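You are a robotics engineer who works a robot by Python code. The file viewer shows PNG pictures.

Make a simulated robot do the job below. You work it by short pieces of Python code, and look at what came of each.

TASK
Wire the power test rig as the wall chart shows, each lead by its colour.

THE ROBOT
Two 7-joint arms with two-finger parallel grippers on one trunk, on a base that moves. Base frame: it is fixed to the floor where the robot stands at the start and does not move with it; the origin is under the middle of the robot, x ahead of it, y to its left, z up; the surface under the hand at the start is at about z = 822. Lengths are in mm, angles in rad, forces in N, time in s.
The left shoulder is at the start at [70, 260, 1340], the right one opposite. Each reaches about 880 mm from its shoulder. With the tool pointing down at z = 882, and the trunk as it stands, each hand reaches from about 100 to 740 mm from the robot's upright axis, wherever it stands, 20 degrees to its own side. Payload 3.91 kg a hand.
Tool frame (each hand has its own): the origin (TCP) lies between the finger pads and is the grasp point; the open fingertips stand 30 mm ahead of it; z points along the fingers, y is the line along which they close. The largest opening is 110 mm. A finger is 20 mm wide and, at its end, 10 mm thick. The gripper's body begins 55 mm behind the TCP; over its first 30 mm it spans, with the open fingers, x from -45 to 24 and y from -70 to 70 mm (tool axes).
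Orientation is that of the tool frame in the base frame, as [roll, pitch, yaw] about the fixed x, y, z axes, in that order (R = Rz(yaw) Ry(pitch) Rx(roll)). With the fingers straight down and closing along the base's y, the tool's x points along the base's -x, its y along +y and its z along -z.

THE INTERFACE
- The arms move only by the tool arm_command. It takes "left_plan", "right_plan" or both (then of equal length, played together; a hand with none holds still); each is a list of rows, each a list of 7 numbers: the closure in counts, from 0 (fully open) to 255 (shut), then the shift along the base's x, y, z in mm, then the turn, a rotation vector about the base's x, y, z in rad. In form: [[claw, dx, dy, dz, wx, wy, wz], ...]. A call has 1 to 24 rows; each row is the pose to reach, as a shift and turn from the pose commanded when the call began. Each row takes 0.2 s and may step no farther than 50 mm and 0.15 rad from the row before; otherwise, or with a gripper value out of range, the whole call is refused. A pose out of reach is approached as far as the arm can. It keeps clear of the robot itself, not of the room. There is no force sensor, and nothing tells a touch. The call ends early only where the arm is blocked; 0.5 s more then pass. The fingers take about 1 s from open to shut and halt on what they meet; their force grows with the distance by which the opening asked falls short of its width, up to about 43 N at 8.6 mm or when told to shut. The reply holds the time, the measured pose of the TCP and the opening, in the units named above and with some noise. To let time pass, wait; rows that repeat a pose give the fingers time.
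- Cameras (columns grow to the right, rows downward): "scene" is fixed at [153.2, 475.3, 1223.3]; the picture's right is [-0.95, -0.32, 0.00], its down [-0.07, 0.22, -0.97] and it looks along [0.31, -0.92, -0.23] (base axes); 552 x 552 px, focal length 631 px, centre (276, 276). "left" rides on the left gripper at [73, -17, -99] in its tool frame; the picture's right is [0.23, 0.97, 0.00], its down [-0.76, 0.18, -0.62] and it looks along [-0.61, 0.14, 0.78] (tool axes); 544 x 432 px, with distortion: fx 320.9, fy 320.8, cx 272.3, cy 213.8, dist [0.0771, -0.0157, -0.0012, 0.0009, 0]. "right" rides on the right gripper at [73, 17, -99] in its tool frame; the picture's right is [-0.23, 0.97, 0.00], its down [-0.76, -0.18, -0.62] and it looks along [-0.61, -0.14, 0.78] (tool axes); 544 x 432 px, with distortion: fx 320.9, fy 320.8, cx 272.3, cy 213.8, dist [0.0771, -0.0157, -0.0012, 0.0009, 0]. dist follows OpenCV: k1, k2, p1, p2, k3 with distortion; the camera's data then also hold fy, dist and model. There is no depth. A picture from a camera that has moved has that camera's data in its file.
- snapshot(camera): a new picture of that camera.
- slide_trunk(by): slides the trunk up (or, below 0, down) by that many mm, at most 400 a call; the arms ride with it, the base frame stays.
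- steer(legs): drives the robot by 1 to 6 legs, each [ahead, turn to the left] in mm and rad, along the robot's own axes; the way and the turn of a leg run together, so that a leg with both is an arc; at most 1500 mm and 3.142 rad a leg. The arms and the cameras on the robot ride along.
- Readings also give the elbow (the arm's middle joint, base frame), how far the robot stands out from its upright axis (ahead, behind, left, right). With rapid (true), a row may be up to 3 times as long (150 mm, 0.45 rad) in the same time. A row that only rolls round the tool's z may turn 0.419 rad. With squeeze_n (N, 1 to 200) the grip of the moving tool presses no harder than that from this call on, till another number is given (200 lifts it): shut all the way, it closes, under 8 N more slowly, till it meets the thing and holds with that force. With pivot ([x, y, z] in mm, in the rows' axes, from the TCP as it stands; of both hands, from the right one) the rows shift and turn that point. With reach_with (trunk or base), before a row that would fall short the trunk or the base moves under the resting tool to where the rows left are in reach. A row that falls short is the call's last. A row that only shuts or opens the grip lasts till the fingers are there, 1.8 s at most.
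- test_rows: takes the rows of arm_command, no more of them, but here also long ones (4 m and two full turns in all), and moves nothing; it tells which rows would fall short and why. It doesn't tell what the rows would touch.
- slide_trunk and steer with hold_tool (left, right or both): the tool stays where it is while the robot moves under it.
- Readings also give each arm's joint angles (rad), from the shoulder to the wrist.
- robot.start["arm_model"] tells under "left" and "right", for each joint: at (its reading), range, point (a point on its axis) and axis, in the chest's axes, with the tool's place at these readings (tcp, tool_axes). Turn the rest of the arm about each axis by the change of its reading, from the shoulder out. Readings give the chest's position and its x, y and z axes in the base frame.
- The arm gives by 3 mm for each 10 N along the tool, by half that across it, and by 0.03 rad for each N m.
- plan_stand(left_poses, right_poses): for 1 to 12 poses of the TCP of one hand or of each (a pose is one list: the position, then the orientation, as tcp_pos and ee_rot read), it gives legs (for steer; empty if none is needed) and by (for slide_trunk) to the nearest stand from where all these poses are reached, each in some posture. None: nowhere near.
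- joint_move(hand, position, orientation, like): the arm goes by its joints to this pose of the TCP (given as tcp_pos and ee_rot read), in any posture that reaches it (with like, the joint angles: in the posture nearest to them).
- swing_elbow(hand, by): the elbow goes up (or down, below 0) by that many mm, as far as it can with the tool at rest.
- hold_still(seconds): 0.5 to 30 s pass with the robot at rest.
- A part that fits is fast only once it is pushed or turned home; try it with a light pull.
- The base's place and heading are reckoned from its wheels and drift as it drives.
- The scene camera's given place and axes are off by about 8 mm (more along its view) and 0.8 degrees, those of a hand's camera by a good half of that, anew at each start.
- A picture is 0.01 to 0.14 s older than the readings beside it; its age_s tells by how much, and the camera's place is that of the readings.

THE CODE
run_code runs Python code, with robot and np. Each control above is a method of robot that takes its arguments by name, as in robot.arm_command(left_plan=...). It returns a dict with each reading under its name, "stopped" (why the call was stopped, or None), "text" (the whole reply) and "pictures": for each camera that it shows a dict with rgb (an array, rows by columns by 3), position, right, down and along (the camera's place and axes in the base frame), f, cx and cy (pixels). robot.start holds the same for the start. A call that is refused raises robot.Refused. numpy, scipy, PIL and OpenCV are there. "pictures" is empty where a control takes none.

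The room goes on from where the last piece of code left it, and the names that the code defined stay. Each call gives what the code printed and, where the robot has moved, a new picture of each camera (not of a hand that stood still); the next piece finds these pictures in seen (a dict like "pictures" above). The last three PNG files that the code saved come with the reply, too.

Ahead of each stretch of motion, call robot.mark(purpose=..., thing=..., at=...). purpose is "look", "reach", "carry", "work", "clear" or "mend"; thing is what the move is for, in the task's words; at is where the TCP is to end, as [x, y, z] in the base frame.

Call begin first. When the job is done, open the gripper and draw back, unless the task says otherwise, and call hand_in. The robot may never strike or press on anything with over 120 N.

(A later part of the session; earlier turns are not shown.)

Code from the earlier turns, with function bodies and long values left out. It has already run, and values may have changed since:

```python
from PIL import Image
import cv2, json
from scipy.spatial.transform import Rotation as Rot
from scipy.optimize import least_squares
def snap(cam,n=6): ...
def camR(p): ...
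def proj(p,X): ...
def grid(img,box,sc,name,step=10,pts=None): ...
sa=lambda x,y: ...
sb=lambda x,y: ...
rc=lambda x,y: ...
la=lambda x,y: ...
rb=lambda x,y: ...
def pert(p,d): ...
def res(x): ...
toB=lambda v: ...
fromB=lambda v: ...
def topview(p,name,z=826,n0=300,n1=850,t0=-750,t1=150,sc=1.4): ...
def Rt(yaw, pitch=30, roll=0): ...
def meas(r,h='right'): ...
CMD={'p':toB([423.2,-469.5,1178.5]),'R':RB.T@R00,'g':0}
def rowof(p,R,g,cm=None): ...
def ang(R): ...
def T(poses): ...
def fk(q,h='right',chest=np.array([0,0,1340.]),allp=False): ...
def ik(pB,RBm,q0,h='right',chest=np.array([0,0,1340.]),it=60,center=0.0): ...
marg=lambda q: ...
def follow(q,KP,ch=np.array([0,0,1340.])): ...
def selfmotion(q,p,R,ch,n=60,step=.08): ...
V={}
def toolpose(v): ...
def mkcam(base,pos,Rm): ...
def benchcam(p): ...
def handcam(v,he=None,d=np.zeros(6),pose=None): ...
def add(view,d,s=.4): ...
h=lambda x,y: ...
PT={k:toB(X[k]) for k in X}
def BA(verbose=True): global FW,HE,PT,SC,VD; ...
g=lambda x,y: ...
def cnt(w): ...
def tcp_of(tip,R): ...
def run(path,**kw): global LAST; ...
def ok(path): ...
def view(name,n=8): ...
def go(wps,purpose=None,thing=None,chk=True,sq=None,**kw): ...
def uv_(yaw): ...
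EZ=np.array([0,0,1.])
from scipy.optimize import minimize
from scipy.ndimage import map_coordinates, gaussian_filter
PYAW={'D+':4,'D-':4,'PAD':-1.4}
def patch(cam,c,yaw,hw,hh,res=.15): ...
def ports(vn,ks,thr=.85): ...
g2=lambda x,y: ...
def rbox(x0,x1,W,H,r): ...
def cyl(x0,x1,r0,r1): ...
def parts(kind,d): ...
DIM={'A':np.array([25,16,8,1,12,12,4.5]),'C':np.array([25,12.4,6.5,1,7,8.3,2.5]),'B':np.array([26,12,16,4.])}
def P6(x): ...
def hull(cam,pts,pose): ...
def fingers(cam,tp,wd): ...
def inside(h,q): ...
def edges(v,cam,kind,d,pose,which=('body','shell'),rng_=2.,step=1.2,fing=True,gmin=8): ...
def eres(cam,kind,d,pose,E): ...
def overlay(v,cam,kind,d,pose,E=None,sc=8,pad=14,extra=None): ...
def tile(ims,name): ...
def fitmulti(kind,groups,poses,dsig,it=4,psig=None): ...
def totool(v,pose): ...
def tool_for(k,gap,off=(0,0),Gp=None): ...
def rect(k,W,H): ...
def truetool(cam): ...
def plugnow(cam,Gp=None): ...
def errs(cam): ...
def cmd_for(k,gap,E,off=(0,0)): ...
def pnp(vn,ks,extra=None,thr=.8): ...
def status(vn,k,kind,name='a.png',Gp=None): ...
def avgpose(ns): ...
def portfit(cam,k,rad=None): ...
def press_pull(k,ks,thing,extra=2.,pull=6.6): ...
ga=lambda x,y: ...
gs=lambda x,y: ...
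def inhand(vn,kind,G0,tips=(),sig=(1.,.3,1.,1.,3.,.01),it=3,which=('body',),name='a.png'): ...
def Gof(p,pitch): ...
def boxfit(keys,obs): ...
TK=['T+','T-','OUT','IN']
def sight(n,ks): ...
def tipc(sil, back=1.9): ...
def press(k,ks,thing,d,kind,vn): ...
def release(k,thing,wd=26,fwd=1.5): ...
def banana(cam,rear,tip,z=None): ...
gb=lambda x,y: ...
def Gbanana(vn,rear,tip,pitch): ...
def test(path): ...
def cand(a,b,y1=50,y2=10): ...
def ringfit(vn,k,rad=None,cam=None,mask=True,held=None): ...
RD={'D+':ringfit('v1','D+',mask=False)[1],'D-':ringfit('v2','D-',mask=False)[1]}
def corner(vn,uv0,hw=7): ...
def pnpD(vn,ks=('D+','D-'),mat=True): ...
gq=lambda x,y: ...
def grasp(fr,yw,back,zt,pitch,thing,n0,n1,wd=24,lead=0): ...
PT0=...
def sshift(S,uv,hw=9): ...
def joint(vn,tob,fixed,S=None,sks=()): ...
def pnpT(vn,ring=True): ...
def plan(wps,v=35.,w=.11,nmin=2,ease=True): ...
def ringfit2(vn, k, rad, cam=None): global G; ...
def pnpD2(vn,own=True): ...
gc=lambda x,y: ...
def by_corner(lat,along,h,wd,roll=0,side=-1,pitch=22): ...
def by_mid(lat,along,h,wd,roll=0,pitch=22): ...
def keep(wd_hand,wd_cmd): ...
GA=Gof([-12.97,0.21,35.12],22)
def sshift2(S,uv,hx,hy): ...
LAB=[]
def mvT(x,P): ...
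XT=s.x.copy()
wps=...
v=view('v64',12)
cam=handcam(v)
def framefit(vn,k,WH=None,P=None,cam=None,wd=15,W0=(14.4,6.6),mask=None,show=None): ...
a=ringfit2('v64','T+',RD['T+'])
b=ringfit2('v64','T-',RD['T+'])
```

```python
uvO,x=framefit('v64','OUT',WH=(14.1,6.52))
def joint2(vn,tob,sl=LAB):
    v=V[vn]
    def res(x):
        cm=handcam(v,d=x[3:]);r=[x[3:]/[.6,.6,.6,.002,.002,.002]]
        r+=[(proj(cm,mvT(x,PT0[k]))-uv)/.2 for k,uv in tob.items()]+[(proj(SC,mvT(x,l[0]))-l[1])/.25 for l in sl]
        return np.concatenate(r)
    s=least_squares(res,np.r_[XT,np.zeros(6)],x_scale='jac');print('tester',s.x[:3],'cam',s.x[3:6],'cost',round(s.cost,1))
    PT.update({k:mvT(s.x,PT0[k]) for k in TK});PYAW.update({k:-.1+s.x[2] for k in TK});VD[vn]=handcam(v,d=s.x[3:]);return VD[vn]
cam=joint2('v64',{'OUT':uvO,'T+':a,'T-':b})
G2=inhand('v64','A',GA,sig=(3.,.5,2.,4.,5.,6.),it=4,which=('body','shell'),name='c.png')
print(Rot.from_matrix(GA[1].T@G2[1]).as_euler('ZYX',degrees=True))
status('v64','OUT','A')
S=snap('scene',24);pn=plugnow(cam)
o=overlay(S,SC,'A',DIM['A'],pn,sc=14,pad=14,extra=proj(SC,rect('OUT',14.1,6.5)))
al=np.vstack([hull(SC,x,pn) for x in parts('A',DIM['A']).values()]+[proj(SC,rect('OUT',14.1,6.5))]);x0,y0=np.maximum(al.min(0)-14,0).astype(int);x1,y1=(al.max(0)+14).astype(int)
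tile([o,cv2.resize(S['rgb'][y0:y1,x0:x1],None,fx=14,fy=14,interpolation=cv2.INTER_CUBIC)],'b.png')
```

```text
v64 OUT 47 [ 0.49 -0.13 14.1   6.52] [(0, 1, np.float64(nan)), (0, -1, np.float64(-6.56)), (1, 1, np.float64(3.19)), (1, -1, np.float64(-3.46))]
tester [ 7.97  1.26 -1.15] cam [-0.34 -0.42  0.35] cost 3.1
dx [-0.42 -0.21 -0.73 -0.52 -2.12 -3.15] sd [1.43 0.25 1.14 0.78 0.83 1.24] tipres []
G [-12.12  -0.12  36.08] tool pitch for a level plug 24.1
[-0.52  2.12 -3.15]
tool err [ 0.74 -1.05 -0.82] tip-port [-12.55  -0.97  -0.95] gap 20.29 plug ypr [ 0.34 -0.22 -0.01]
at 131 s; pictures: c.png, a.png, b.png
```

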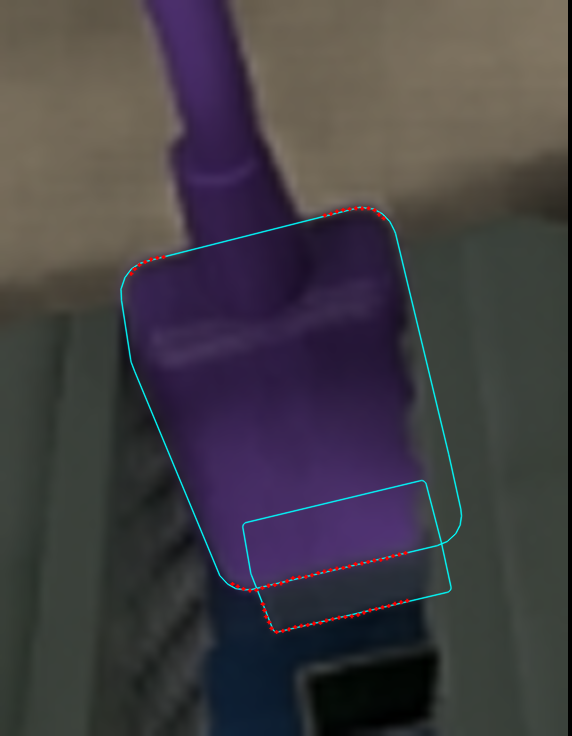

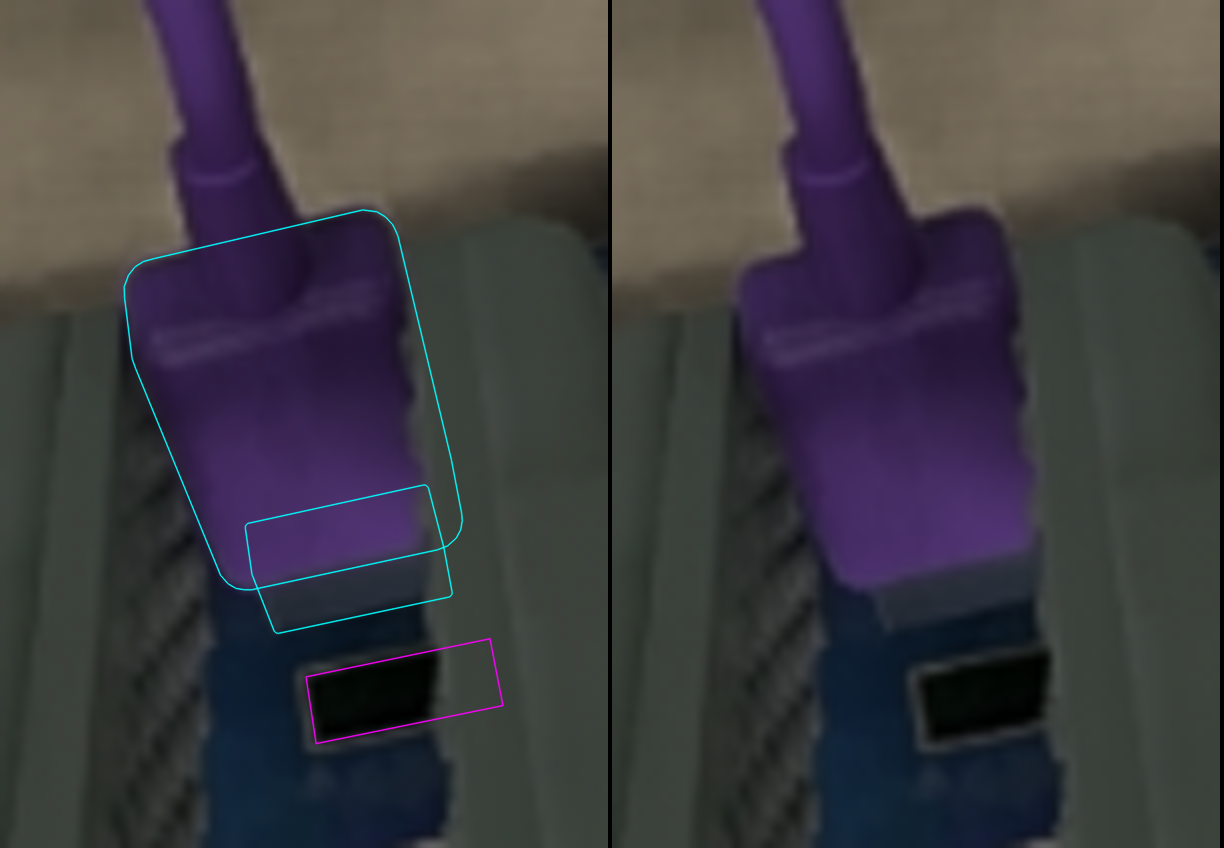

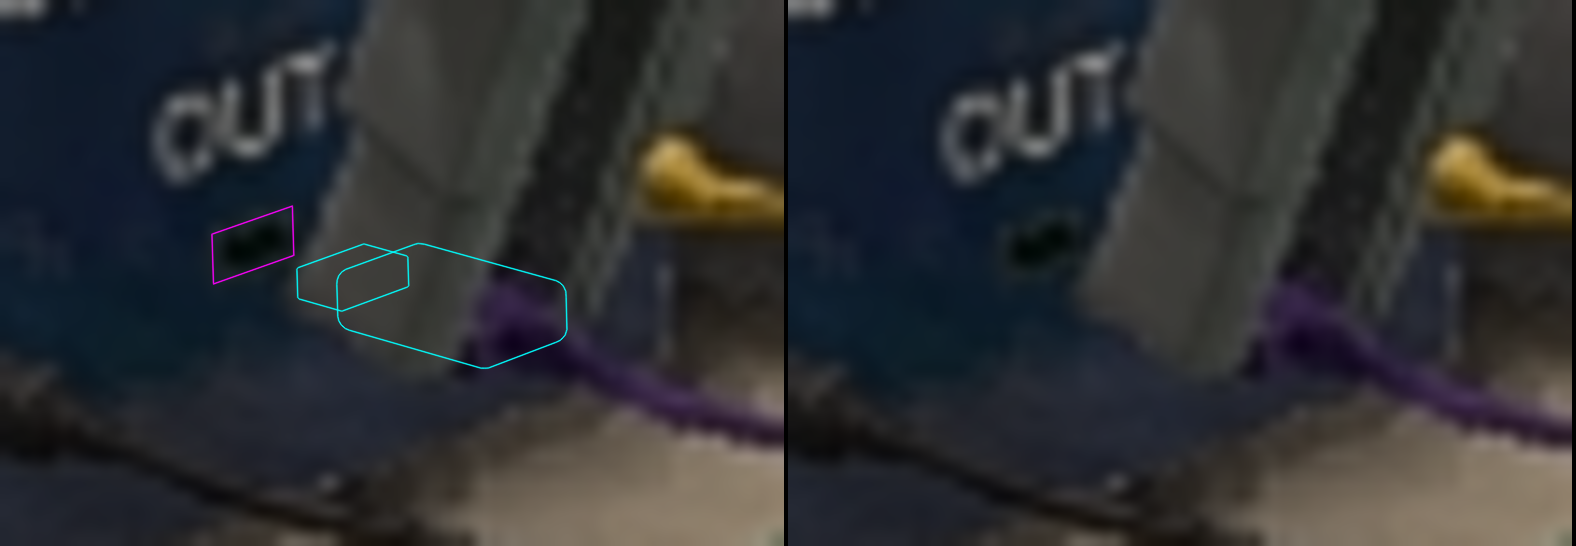

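```python
G=(np.array([-12.35,-0.2,36.4]),GA[1]@Rot.from_euler('ZYX',[-.6,1.9,-2.8],degrees=True).as_matrix())
E=errs(VD['v64']);E=(E[0]*[.3,1,1],E[1]);print(E[0])
p,R=cmd_for('OUT',10.2,E)
go([(p,R,0)],'carry','purple lead, USB-A plug to tester OUT',v=6,nmin=2)
def meas_out(vn):
    v=view(vn,12);o={'T+':ringfit2(vn,'T+',RD['T+']),'T-':ringfit2(vn,'T-',RD['T+'])}
    def res(d):
        c=handcam(v,d=d);return np.r_[np.concatenate([(proj(c,PT[k])-uv)/.2 for k,uv in o.items()]),d/[.6,.6,.6,.002,.002,.002]]
    s=least_squares(res,np.zeros(6),x_scale=[1,1,1,.003,.003,.003]);VD[vn]=handcam(v,d=s.x);print('pnp',s.x*[1,1,1,57.3,57.3,57.3],(s.fun[:-6]*.2).round(1))
    status(vn,'OUT','A')
meas_out('v65')
```

```text
[ 0.22 -1.05 -0.82]
t 131.7 tcp [ 672.63 -250.22  887.5 ] err [ 0.52  0.4  -0.11] ang [-0.91 24.26  2.49] w 14.7 q [ 0.59  0.91 -0.99  1.36 -0.7  -0.61  1.9 ]
T+ 47 [-0.53  0.31]
T- 44 [0.1  0.18]
pnp [-1.01 -0.38  0.46  0.01  0.01  0.11] [ 0.2 -0.1 -0.3  0.1]
tool err [-0.45  0.11  0.14] tip-port [-2.96  0.95  1.17] gap 10.71 plug ypr [-0.14  0.37 -0.23]
at 132 s; pictures: scene, right, a.png
```

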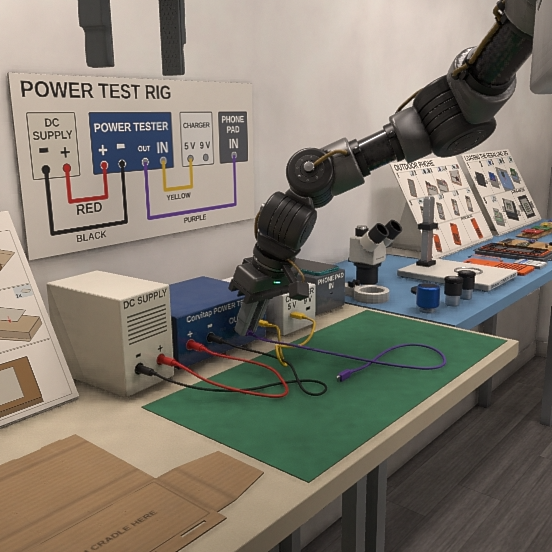

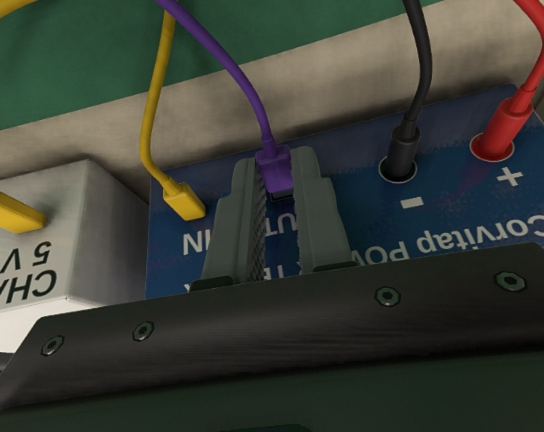

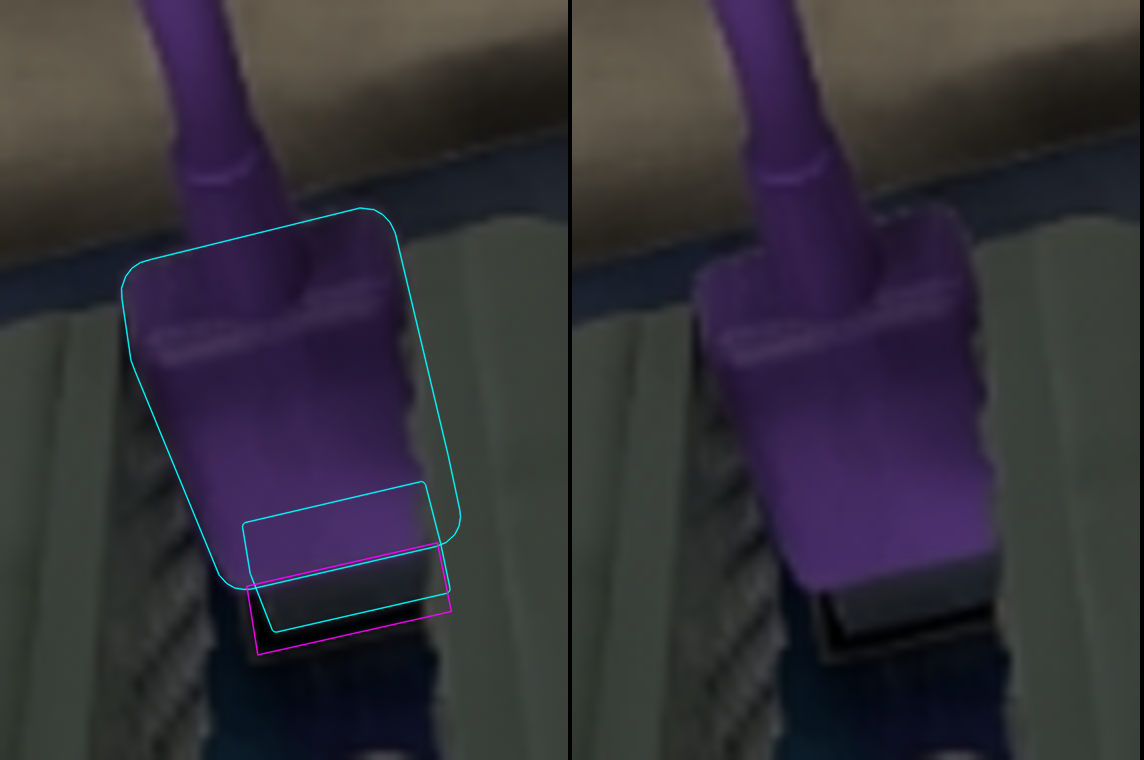

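```python
def faceimg(cam,x,t0=-335,t1=-115,z0=825,z1=912,res=.3):
    tt,zz=np.meshgrid(np.arange(t1,t0,-res),np.arange(z1,z0,-res))
    nn=PT0['OUT'][0]+(tt-PT0['OUT'][1])*(PT0['T+'][0]-PT0['IN'][0])/(PT0['T+'][1]-PT0['IN'][1])
    P=np.stack([nn,tt,zz],-1);W=mvT(x,P.reshape(-1,3));uv=proj(cam,W).reshape(tt.shape+(2,)).astype(np.float32)
    return cv2.remap(cam['rgb'],uv[...,0],uv[...,1],cv2.INTER_CUBIC),P
XT=np.array([7.97,1.26,-1.15])
ims=[faceimg(VD[n],x)[0] for n,x in[('v15',np.zeros(3)),('v24',np.array([1.5,-1,0])),('v64',XT),('v65',XT)]]
Image.fromarray(np.vstack(ims)).save('a.png')
print([ (n,(toolpose(V[n])[0]-V[n]['cmd']['p']).round(2)) for n in['v64','v65']])
```

```text
[('v64', array([ 1.09, -0.62, -1.17])), ('v65', array([ 0.56,  0.5 , -0.31]))]
at 132 s; pictures: a.png
```

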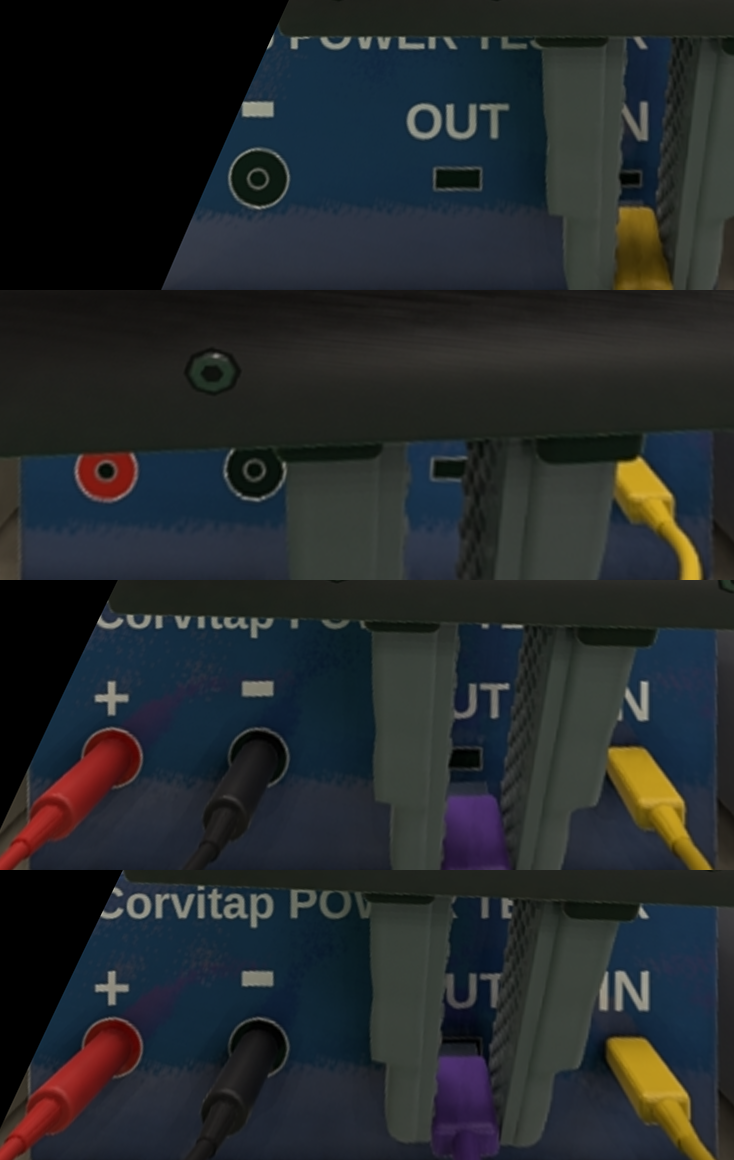

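```python
def onface(t,z): 
    t=np.asarray(t,float);return np.stack([PT0['OUT'][0]+(t-PT0['OUT'][1])*(PT0['T+'][0]-PT0['IN'][0])/(PT0['T+'][1]-PT0['IN'][1]),t,np.asarray(z,float)+0*t],-1)
FE={'plus':(-148.3,876.9,7,7),'minus':(-192.1,879.3,7,5),'T':(-261.5,875.7,5,7.5),'N':(-307,875.7,4.5,7.5),'Cor':(-160,901.5,12,5),'tap':(-186,901.5,12,6)}
def fpatch(cam,x,t,z,ht,hz):
    tt,zz=np.meshgrid(t+np.arange(-ht,ht+.01,.25),z+np.arange(-hz,hz+.01,.25));uv=proj(cam,mvT(x,onface(tt,zz).reshape(-1,3)))
    a=map_coordinates(cam['rgb'][...,0].astype(np.float32),[uv[:,1],uv[:,0]],order=1);a-=a.mean();return a/(np.linalg.norm(a)+1e-9)
REF={k:fpatch(VD['v65'],XT,*e) for k,e in FE.items()}
def fmatch(cam,x,k):
    t,z,ht,hz=FE[k];c_=lambda d:-fpatch(cam,x,t+d[0],z+d[1],ht,hz)@REF[k]
    d0=np.array(min([(a,b) for a in np.arange(-3,3.1,1) for b in np.arange(-3,3.1,1)],key=c_))
    s=minimize(c_,d0,method='Nelder-Mead',options=dict(xatol=.005,fatol=1e-5,initial_simplex=[d0,d0+[.3,0],d0+[0,.3]]))
    return proj(cam,mvT(x,onface(t+s.x[0],z+s.x[1]))),s.x,-s.fun
OB={}
for n,x in[(n,np.zeros(3)) for n in['v15','v16','v17','v18','v19']]+[('v64',XT),('v65',XT)]:
    OB[n]={};out=[]
    for k in FE:
        uv,d,q=fmatch(VD[n],x,k)
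        if q>.93: OB[n][k]=uv;out.append((k,d.round(2),round(q,3)))
    print(n,out)
```

```text
v15 [('minus', array([-0.15, -0.19]), np.float64(0.978)), ('N', array([ 0.29, -0.1 ]), np.float64(0.989))]
v16 [('N', array([ 0.16, -0.08]), np.float64(0.931))]
v17 []
v18 []
v19 []
v64 [('plus', array([ 0.07, -0.04]), np.float64(0.994)), ('minus', array([-0.06, -0.02]), np.float64(0.995)), ('N', array([ 0.12, -0.06]), np.float64(0.984))]
v65 [('plus', array([0., 0.]), np.float64(1.0)), ('minus', array([0., 0.]), np.float64(1.0)), ('T', array([0., 0.]), np.float64(1.0)), ('N', array([0., 0.]), np.float64(1.0)), ('Cor', array([0., 0.]), np.float64(1.0)), ('tap', array([0., 0.]), np.float64(1.0))]
at 132 s; pictures: none, as the robot has not moved
```

```python
u,w=uv_(PYAW['OUT'])
go([(CMD['p']+u*1.5-w*.85-EZ*.85,CMD['R'],0)],'carry','purple lead, USB-A plug to tester OUT',v=3,nmin=1)
def meas_out(vn):
    v=view(vn,12);o={'T+':ringfit2(vn,'T+',RD['T+']),'T-':ringfit2(vn,'T-',RD['T+'])};c0=handcam(v)
    ob=[(PT[k],uv,.3) for k,uv in o.items()]
    for k,e in FE.items():
        uv,d,q=fmatch(c0,XT,k)
        if q>.95: ob.append((mvT(XT,onface(e[0],e[1])),uv,.12))
    def res(d):
        c=handcam(v,d=d);return np.r_[np.concatenate([(proj(c,P)-uv)/s_ for P,uv,s_ in ob]),d/[.8,.8,.8,.002,.002,.002]]
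    s=least_squares(res,np.zeros(6),x_scale=[1,1,1,.003,.003,.003]);VD[vn]=handcam(v,d=s.x);print('pnp',len(ob),s.x*[1,1,1,57.3,57.3,57.3],round(s.cost,1))
    status(vn,'OUT','A')
meas_out('v66')
```

```text
t 132.2 tcp [ 673.57 -250.72  888.  ] err [-0.02  0.79  1.24] ang [-1.   24.2   2.54] w 14.7 q [ 0.59  0.91 -0.99  1.35 -0.7  -0.61  1.9 ]
T+ 47 [0.16 0.  ]
T- 45 [0.57 0.03]
pnp 8 [-0.99 -0.65  0.38  0.03 -0.05 -0.11] 4.8
tool err [-1.22  0.55  0.98] tip-port [-2.23  0.36  1.17] gap 9.98 plug ypr [-0.49  0.38 -0.13]
at 132 s; pictures: scene, a.png
```

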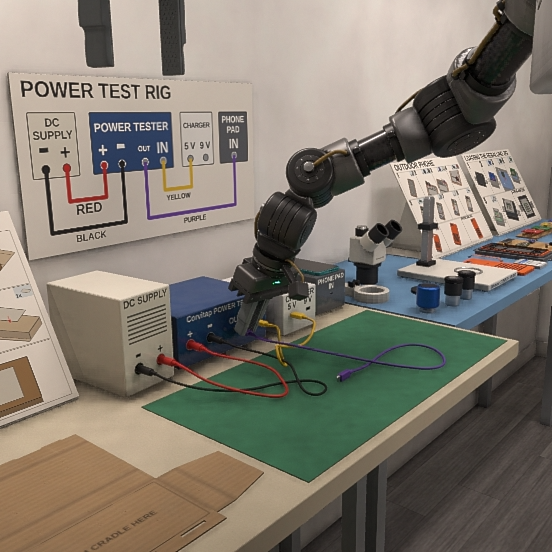

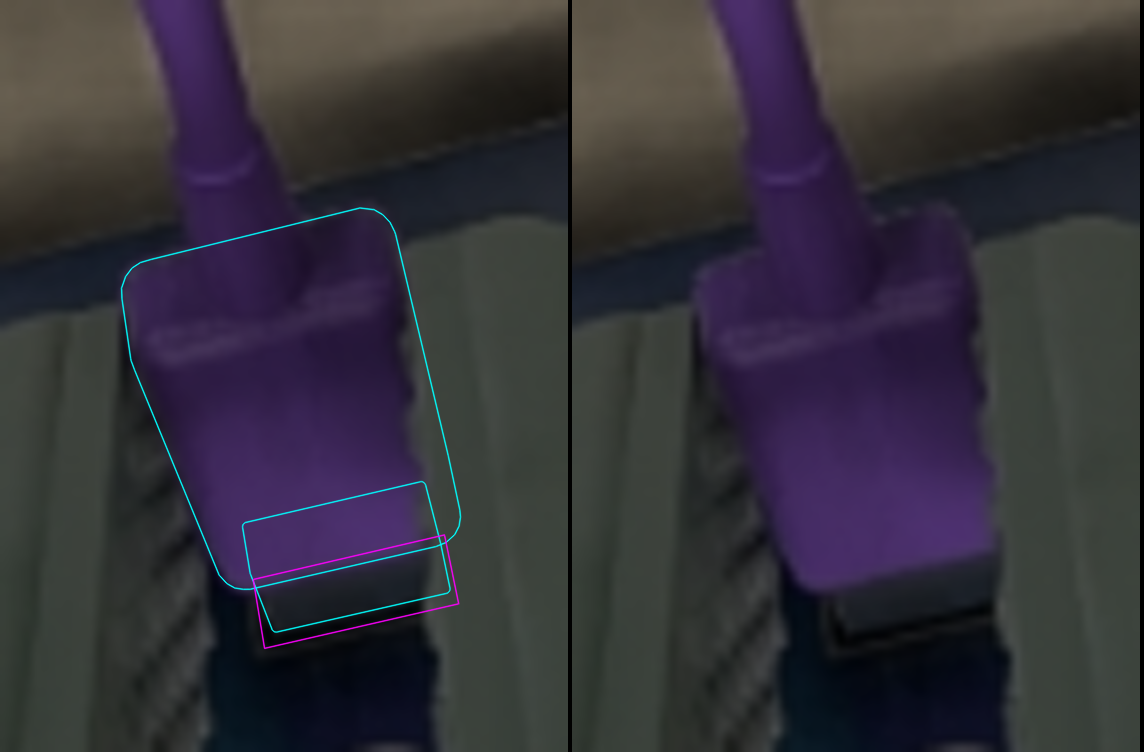

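```python
go([(CMD['p']+u*.8-w*.1-EZ*.8,CMD['R'],0)],'carry','purple lead, USB-A plug to tester OUT',v=3,nmin=1)
meas_out('v67')
```

```text
t 132.5 tcp [ 673.86 -250.93  887.9 ] err [-0.52  0.7   1.94] ang [-1.11 24.32  2.54] w 14.7 q [ 0.59  0.91 -0.99  1.35 -0.7  -0.61  1.9 ]
T+ 47 [0.05 0.16]
T- 45 [0.5  0.13]
pnp 7 [-0.93 -0.57  0.4  -0.03  0.01 -0.09] 3.4
tool err [-1.64  0.59  1.71] tip-port [-1.83  0.25  1.12] gap 9.58 plug ypr [-0.53  0.42 -0.16]
at 133 s; pictures: scene, a.png
```

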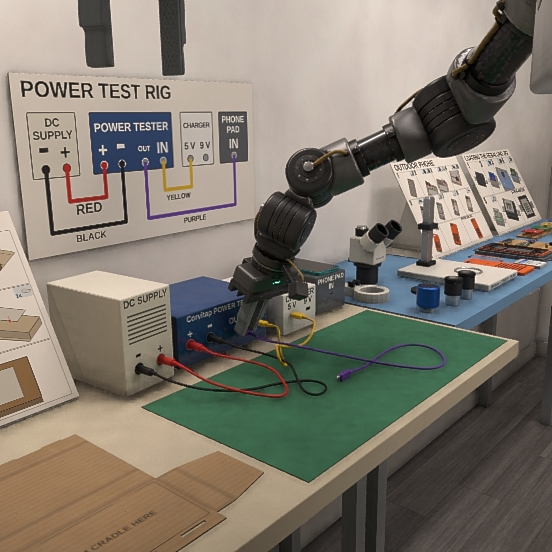

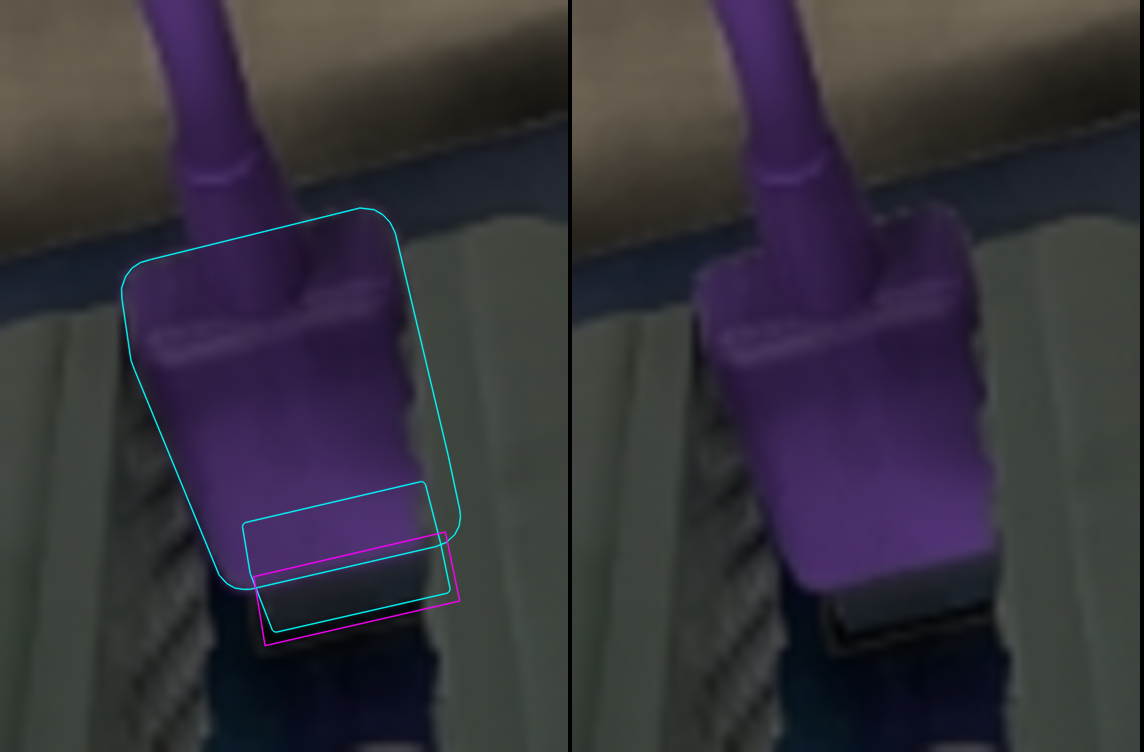

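```python
go([(CMD['p']+u*5.2+EZ*.15,CMD['R'],0)],'work','purple lead, USB-A plug into tester OUT',v=3,nmin=2)
meas_out('v68')
```

```text
t 133.2 tcp [ 675.37 -251.2   886.5 ] err [-4.22  0.54  0.39] ang [-1.04 24.09  2.59] w 14.7 q [ 0.6   0.9  -0.99  1.33 -0.71 -0.6   1.89]
T+ 47 [-0.13 -0.5 ]
T- 45 [ 0.29 -0.45]
pnp 7 [-0.82 -0.35  0.86  0.03 -0.02 -0.08] 2.8
tool err [-4.58  0.28  1.68] tip-port [ 0.35 -0.1   1.14] gap 7.4 plug ypr [-0.48  0.24 -0.19]
at 133 s; pictures: scene, a.png
```

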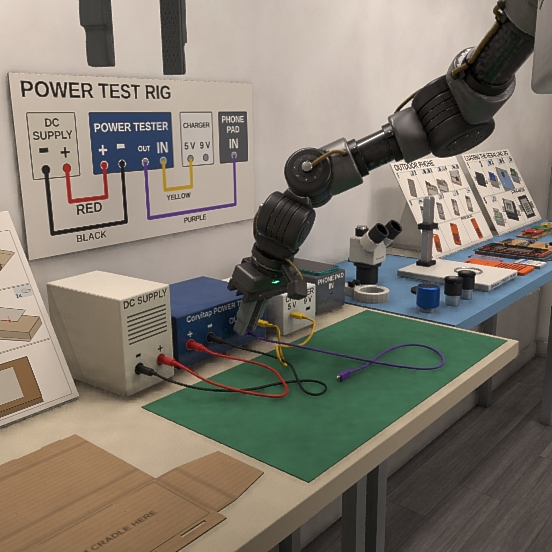

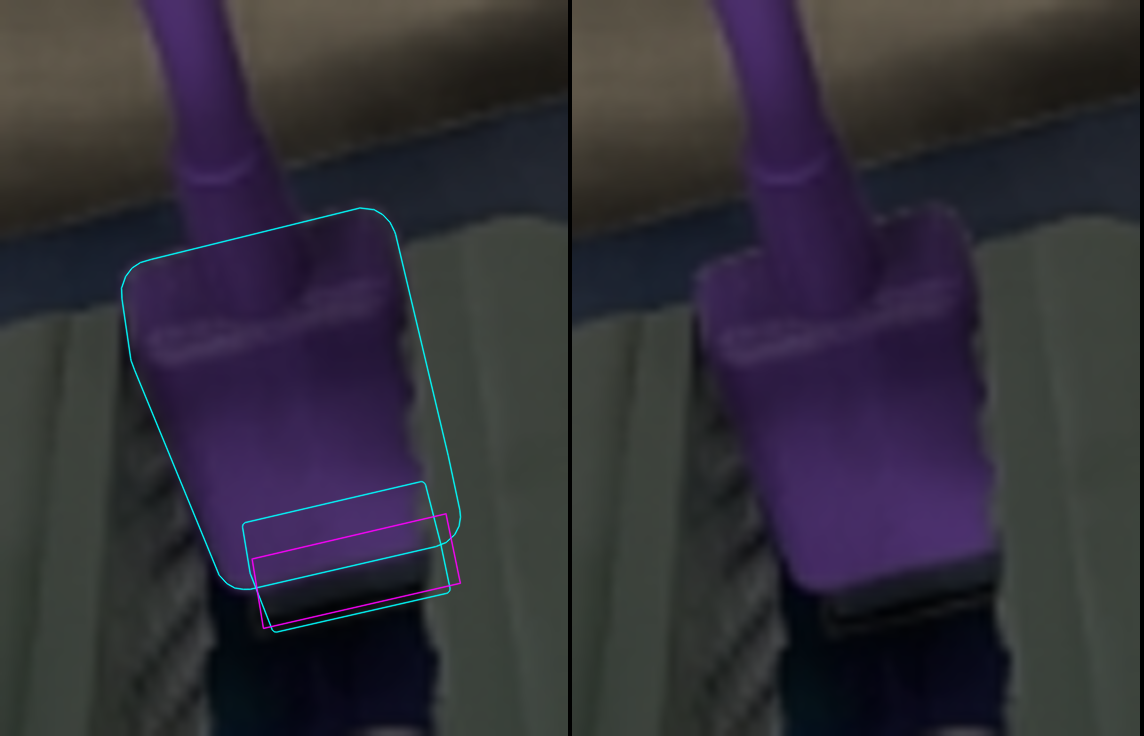

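```python
v=view('v68b',32)
def enh(n,box=(262,180,302,212),sc=14,g=3.): 
    a=V[n]['rgb'][box[1]:box[3],box[0]:box[2]].astype(np.float32)*g
    return cv2.resize(np.clip(a,0,255).astype(np.uint8),None,fx=sc,fy=sc,interpolation=cv2.INTER_CUBIC)
Image.fromarray(np.vstack([np.hstack([enh('v65'),enh('v66')]),np.hstack([enh('v67'),enh('v68b')])])).save('a.png')
S=snap('scene',24)
for l in LAB[:2]+LAB[4:5]:
    uv=proj(SC,l[0]);d,q=sshift2(S,uv,9,6) if l[0][2]>890 else sshift2(S,uv,5,4);print((uv+d-l[1]).round(2),round(q,2))
```

```text
[-0.    0.01] 0.87
[-0.   -0.01] 0.93
[ 0.   -0.01] 0.95
at 133 s; pictures: a.png
```

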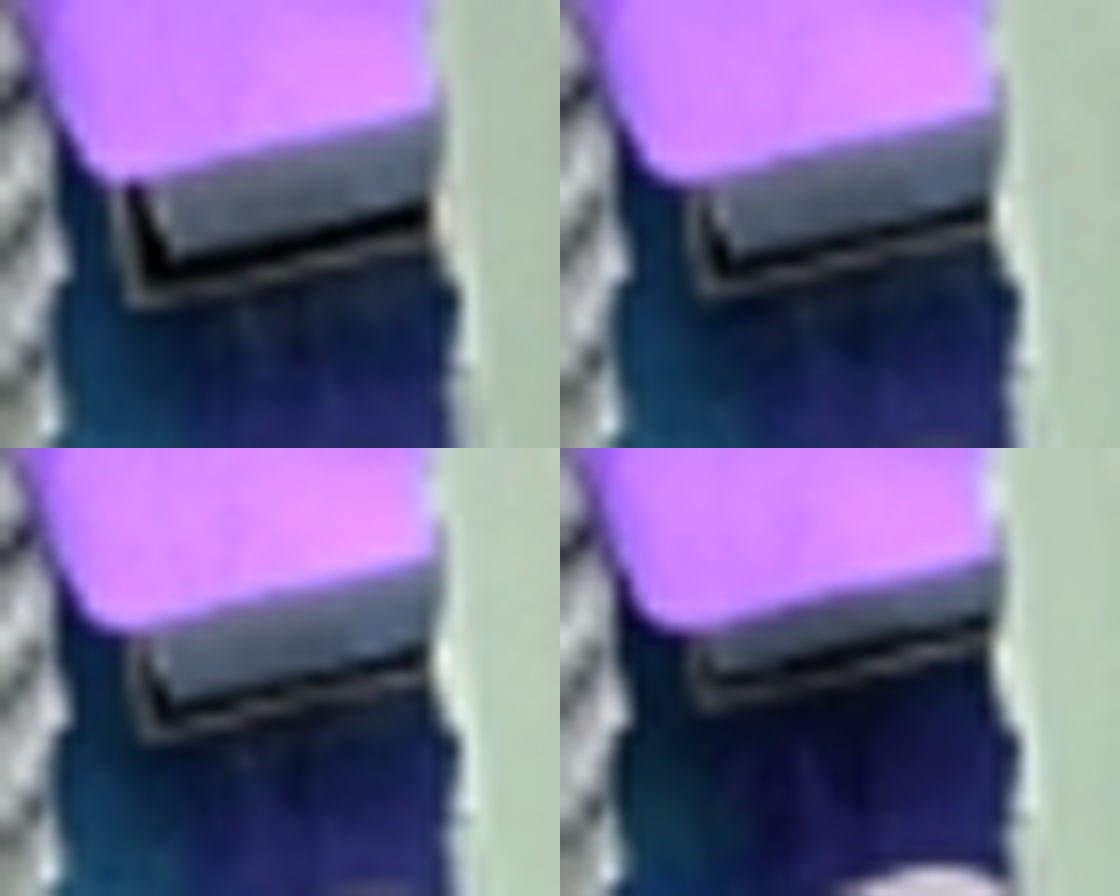

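```python
G=(G[0]+G[1]@np.array([1.85,-.1,-1.1]),G[1])
go([(CMD['p']+u*5.3+w*.15+EZ*1.3,CMD['R'],0)],'work','purple lead, USB-A plug into tester OUT',v=3,nmin=3)
meas_out('v69')
def tshift():
    S=snap('scene',16)
    for l in LAB[:2]+LAB[4:5]:
        uv=proj(SC,l[0]);d,q=sshift2(S,uv,9,6) if l[0][2]>890 else sshift2(S,uv,5,4);print('tester slid mm',round((uv+d-l[1])[0]/-.45,2),round(q,2))
tshift()
Image.fromarray(np.hstack([enh('v68b'),enh('v69')])).save('b.png')
```

```text
t 134.0 tcp [ 680.46 -251.91  887.9 ] err [-4.42 -0.21  0.49] ang [-0.84 23.98  2.81] w 14.7 q [ 0.61  0.89 -0.99  1.31 -0.72 -0.59  1.88]
T+ 47 [-0.47  0.02]
T- 46 [-0.15 -0.04]
pnp 6 [-0.55  0.17  0.39 -0.06 -0.   -0.08] 2.0
tool err [-5.35  0.1   0.7 ] tip-port [ 6.6  -0.11  0.21] gap 1.15 plug ypr [-0.3  -0.01 -0.09]
tester slid mm 0.01 0.87
tester slid mm 0.0 0.93
tester slid mm 0.0 0.95
at 134 s; pictures: scene, right, a.png, b.png
```

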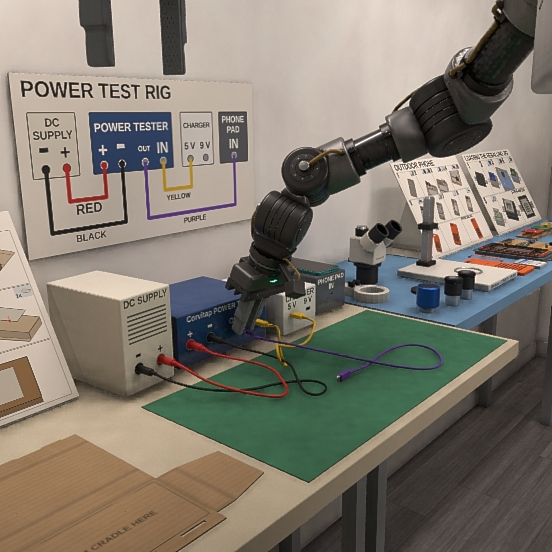

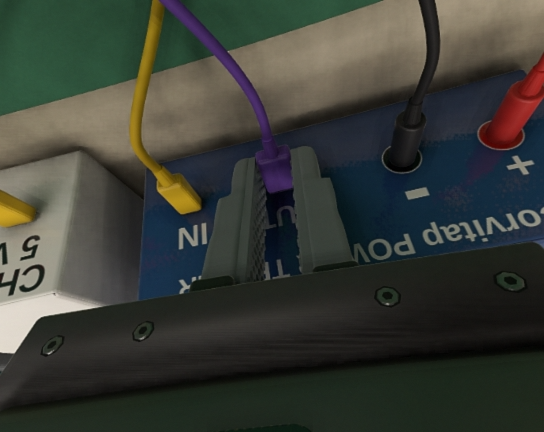

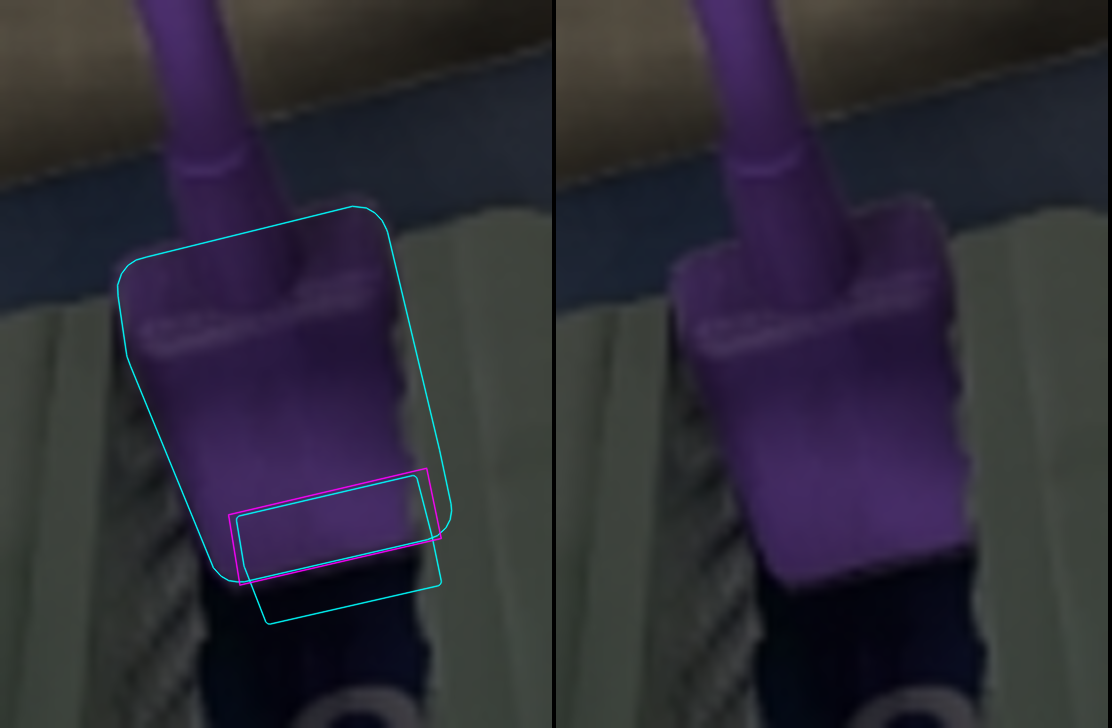

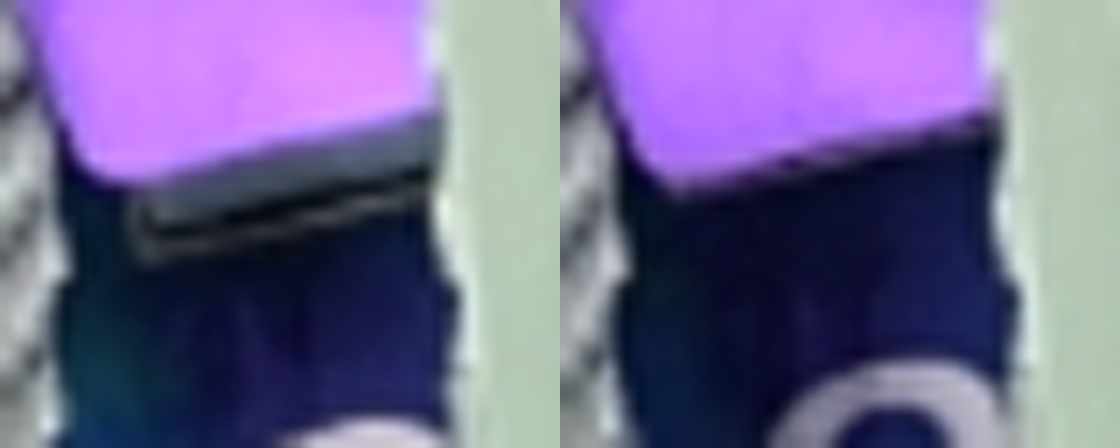

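```python
go([(CMD['p']+u*2.4,CMD['R'],0)],'work','purple lead, USB-A plug into tester OUT',v=2,nmin=2)
meas_out('v70');tshift()
Image.fromarray(np.hstack([enh('v69'),enh('v70')])).save('b.png')
```

```text
t 134.5 tcp [ 680.56 -251.87  888.  ] err [-6.73 -0.12  0.59] ang [-0.81 23.75  2.76] w 14.7 q [ 0.61  0.89 -0.99  1.31 -0.72 -0.58  1.88]
T+ 47 [-0.2  -0.04]
T- 46 [ 0.2  -0.02]
pnp 6 [-0.72 -0.29  0.43  0.03  0.   -0.06] 1.7
tool err [-7.22  0.09  0.84] tip-port [ 7.03 -0.05  0.23] gap 0.72 plug ypr [-0.18 -0.21 -0.02]
tester slid mm 0.01 0.87
tester slid mm 0.01 0.93
tester slid mm 0.0 0.95
at 135 s; pictures: scene, a.png, b.png
```

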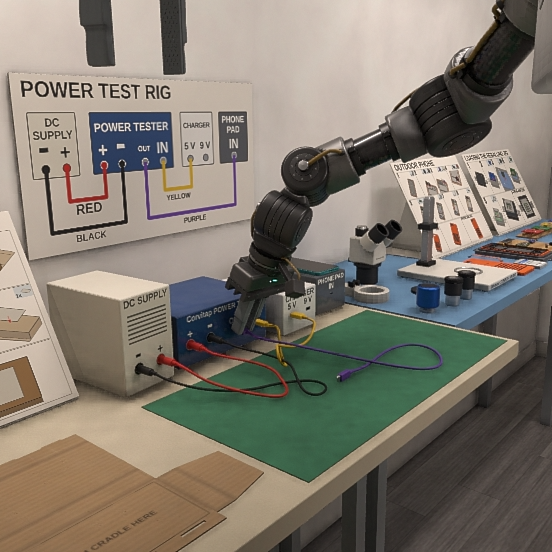

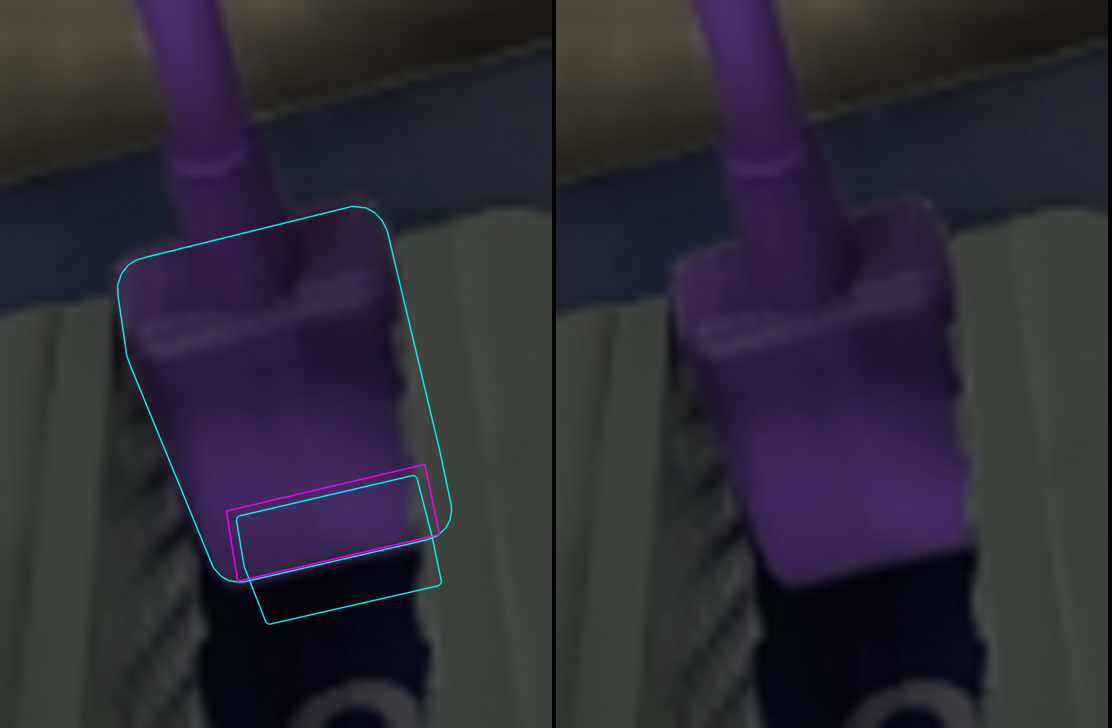

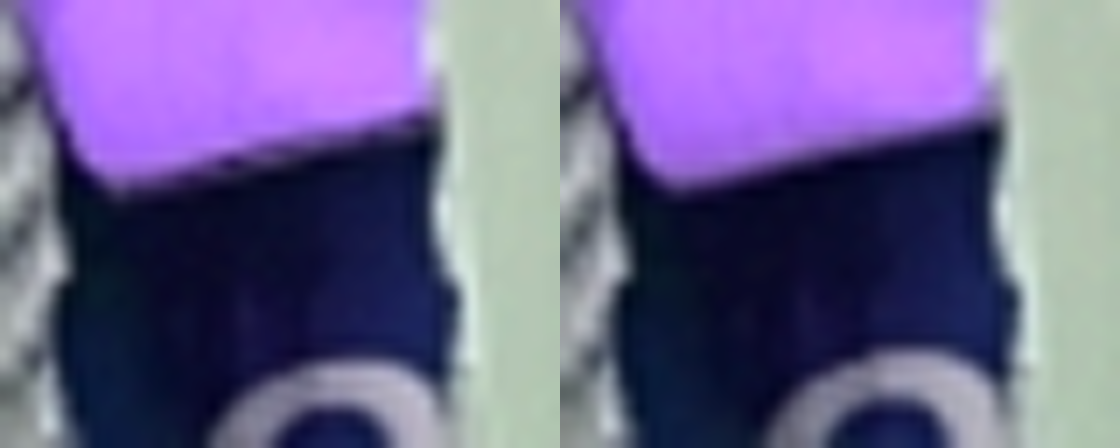

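```python
ns=[n for n in V if n.rstrip('b')[1:].isdigit() and 6<=int(n.rstrip('b')[1:])<=13];print(ns)
for n in ns:
    v=V[n];print(n,v['cmd']['p'].round(2),(meas(v['rd'])[0]-v['cmd']['p']).round(2),v['rd']['right_gripper_width'],v['rd']['t'])
ims=[enh(n,sc=8,g=1.3) for n in ns]
while len(ims)%4: ims.append(0*ims[0])
Image.fromarray(np.vstack([np.hstack(ims[i:i+4]) for i in range(0,len(ims),4)])).save('a.png')
```

```text
['v6', 'v7', 'v8', 'v9', 'v10', 'v11', 'v12', 'v13']
v6 [ 633.13 -375.01  887.01] [ 0.54  0.44 -1.71] 14.6 16.2
v7 [ 644.59 -375.62  888.27] [-0.56 -1.04  0.13] 14.6 17.1
v8 [ 652.   -375.25  887.8 ] [-2.62 -0.85 -0.3 ] 14.6 18.2
v9 [ 659.5  -375.21  887.8 ] [-3.15 -0.87 -0.  ] 14.6 19.1
v10 [ 661.5 -375.2  887.8] [-6.01  0.5  -0.1 ] 14.6 19.5
v11 [ 655.3  -375.23  887.8 ] [ 0.44  0.73 -0.4 ] 14.6 20.2
v12 [ 556.87 -128.56  875.02] [1.12 0.29 0.68] 31.9 24.0
v13 [ 558.75 -132.05  853.02] [ 0.64 -0.4  -0.42] 26.0 25.0
at 135 s; pictures: a.png
```

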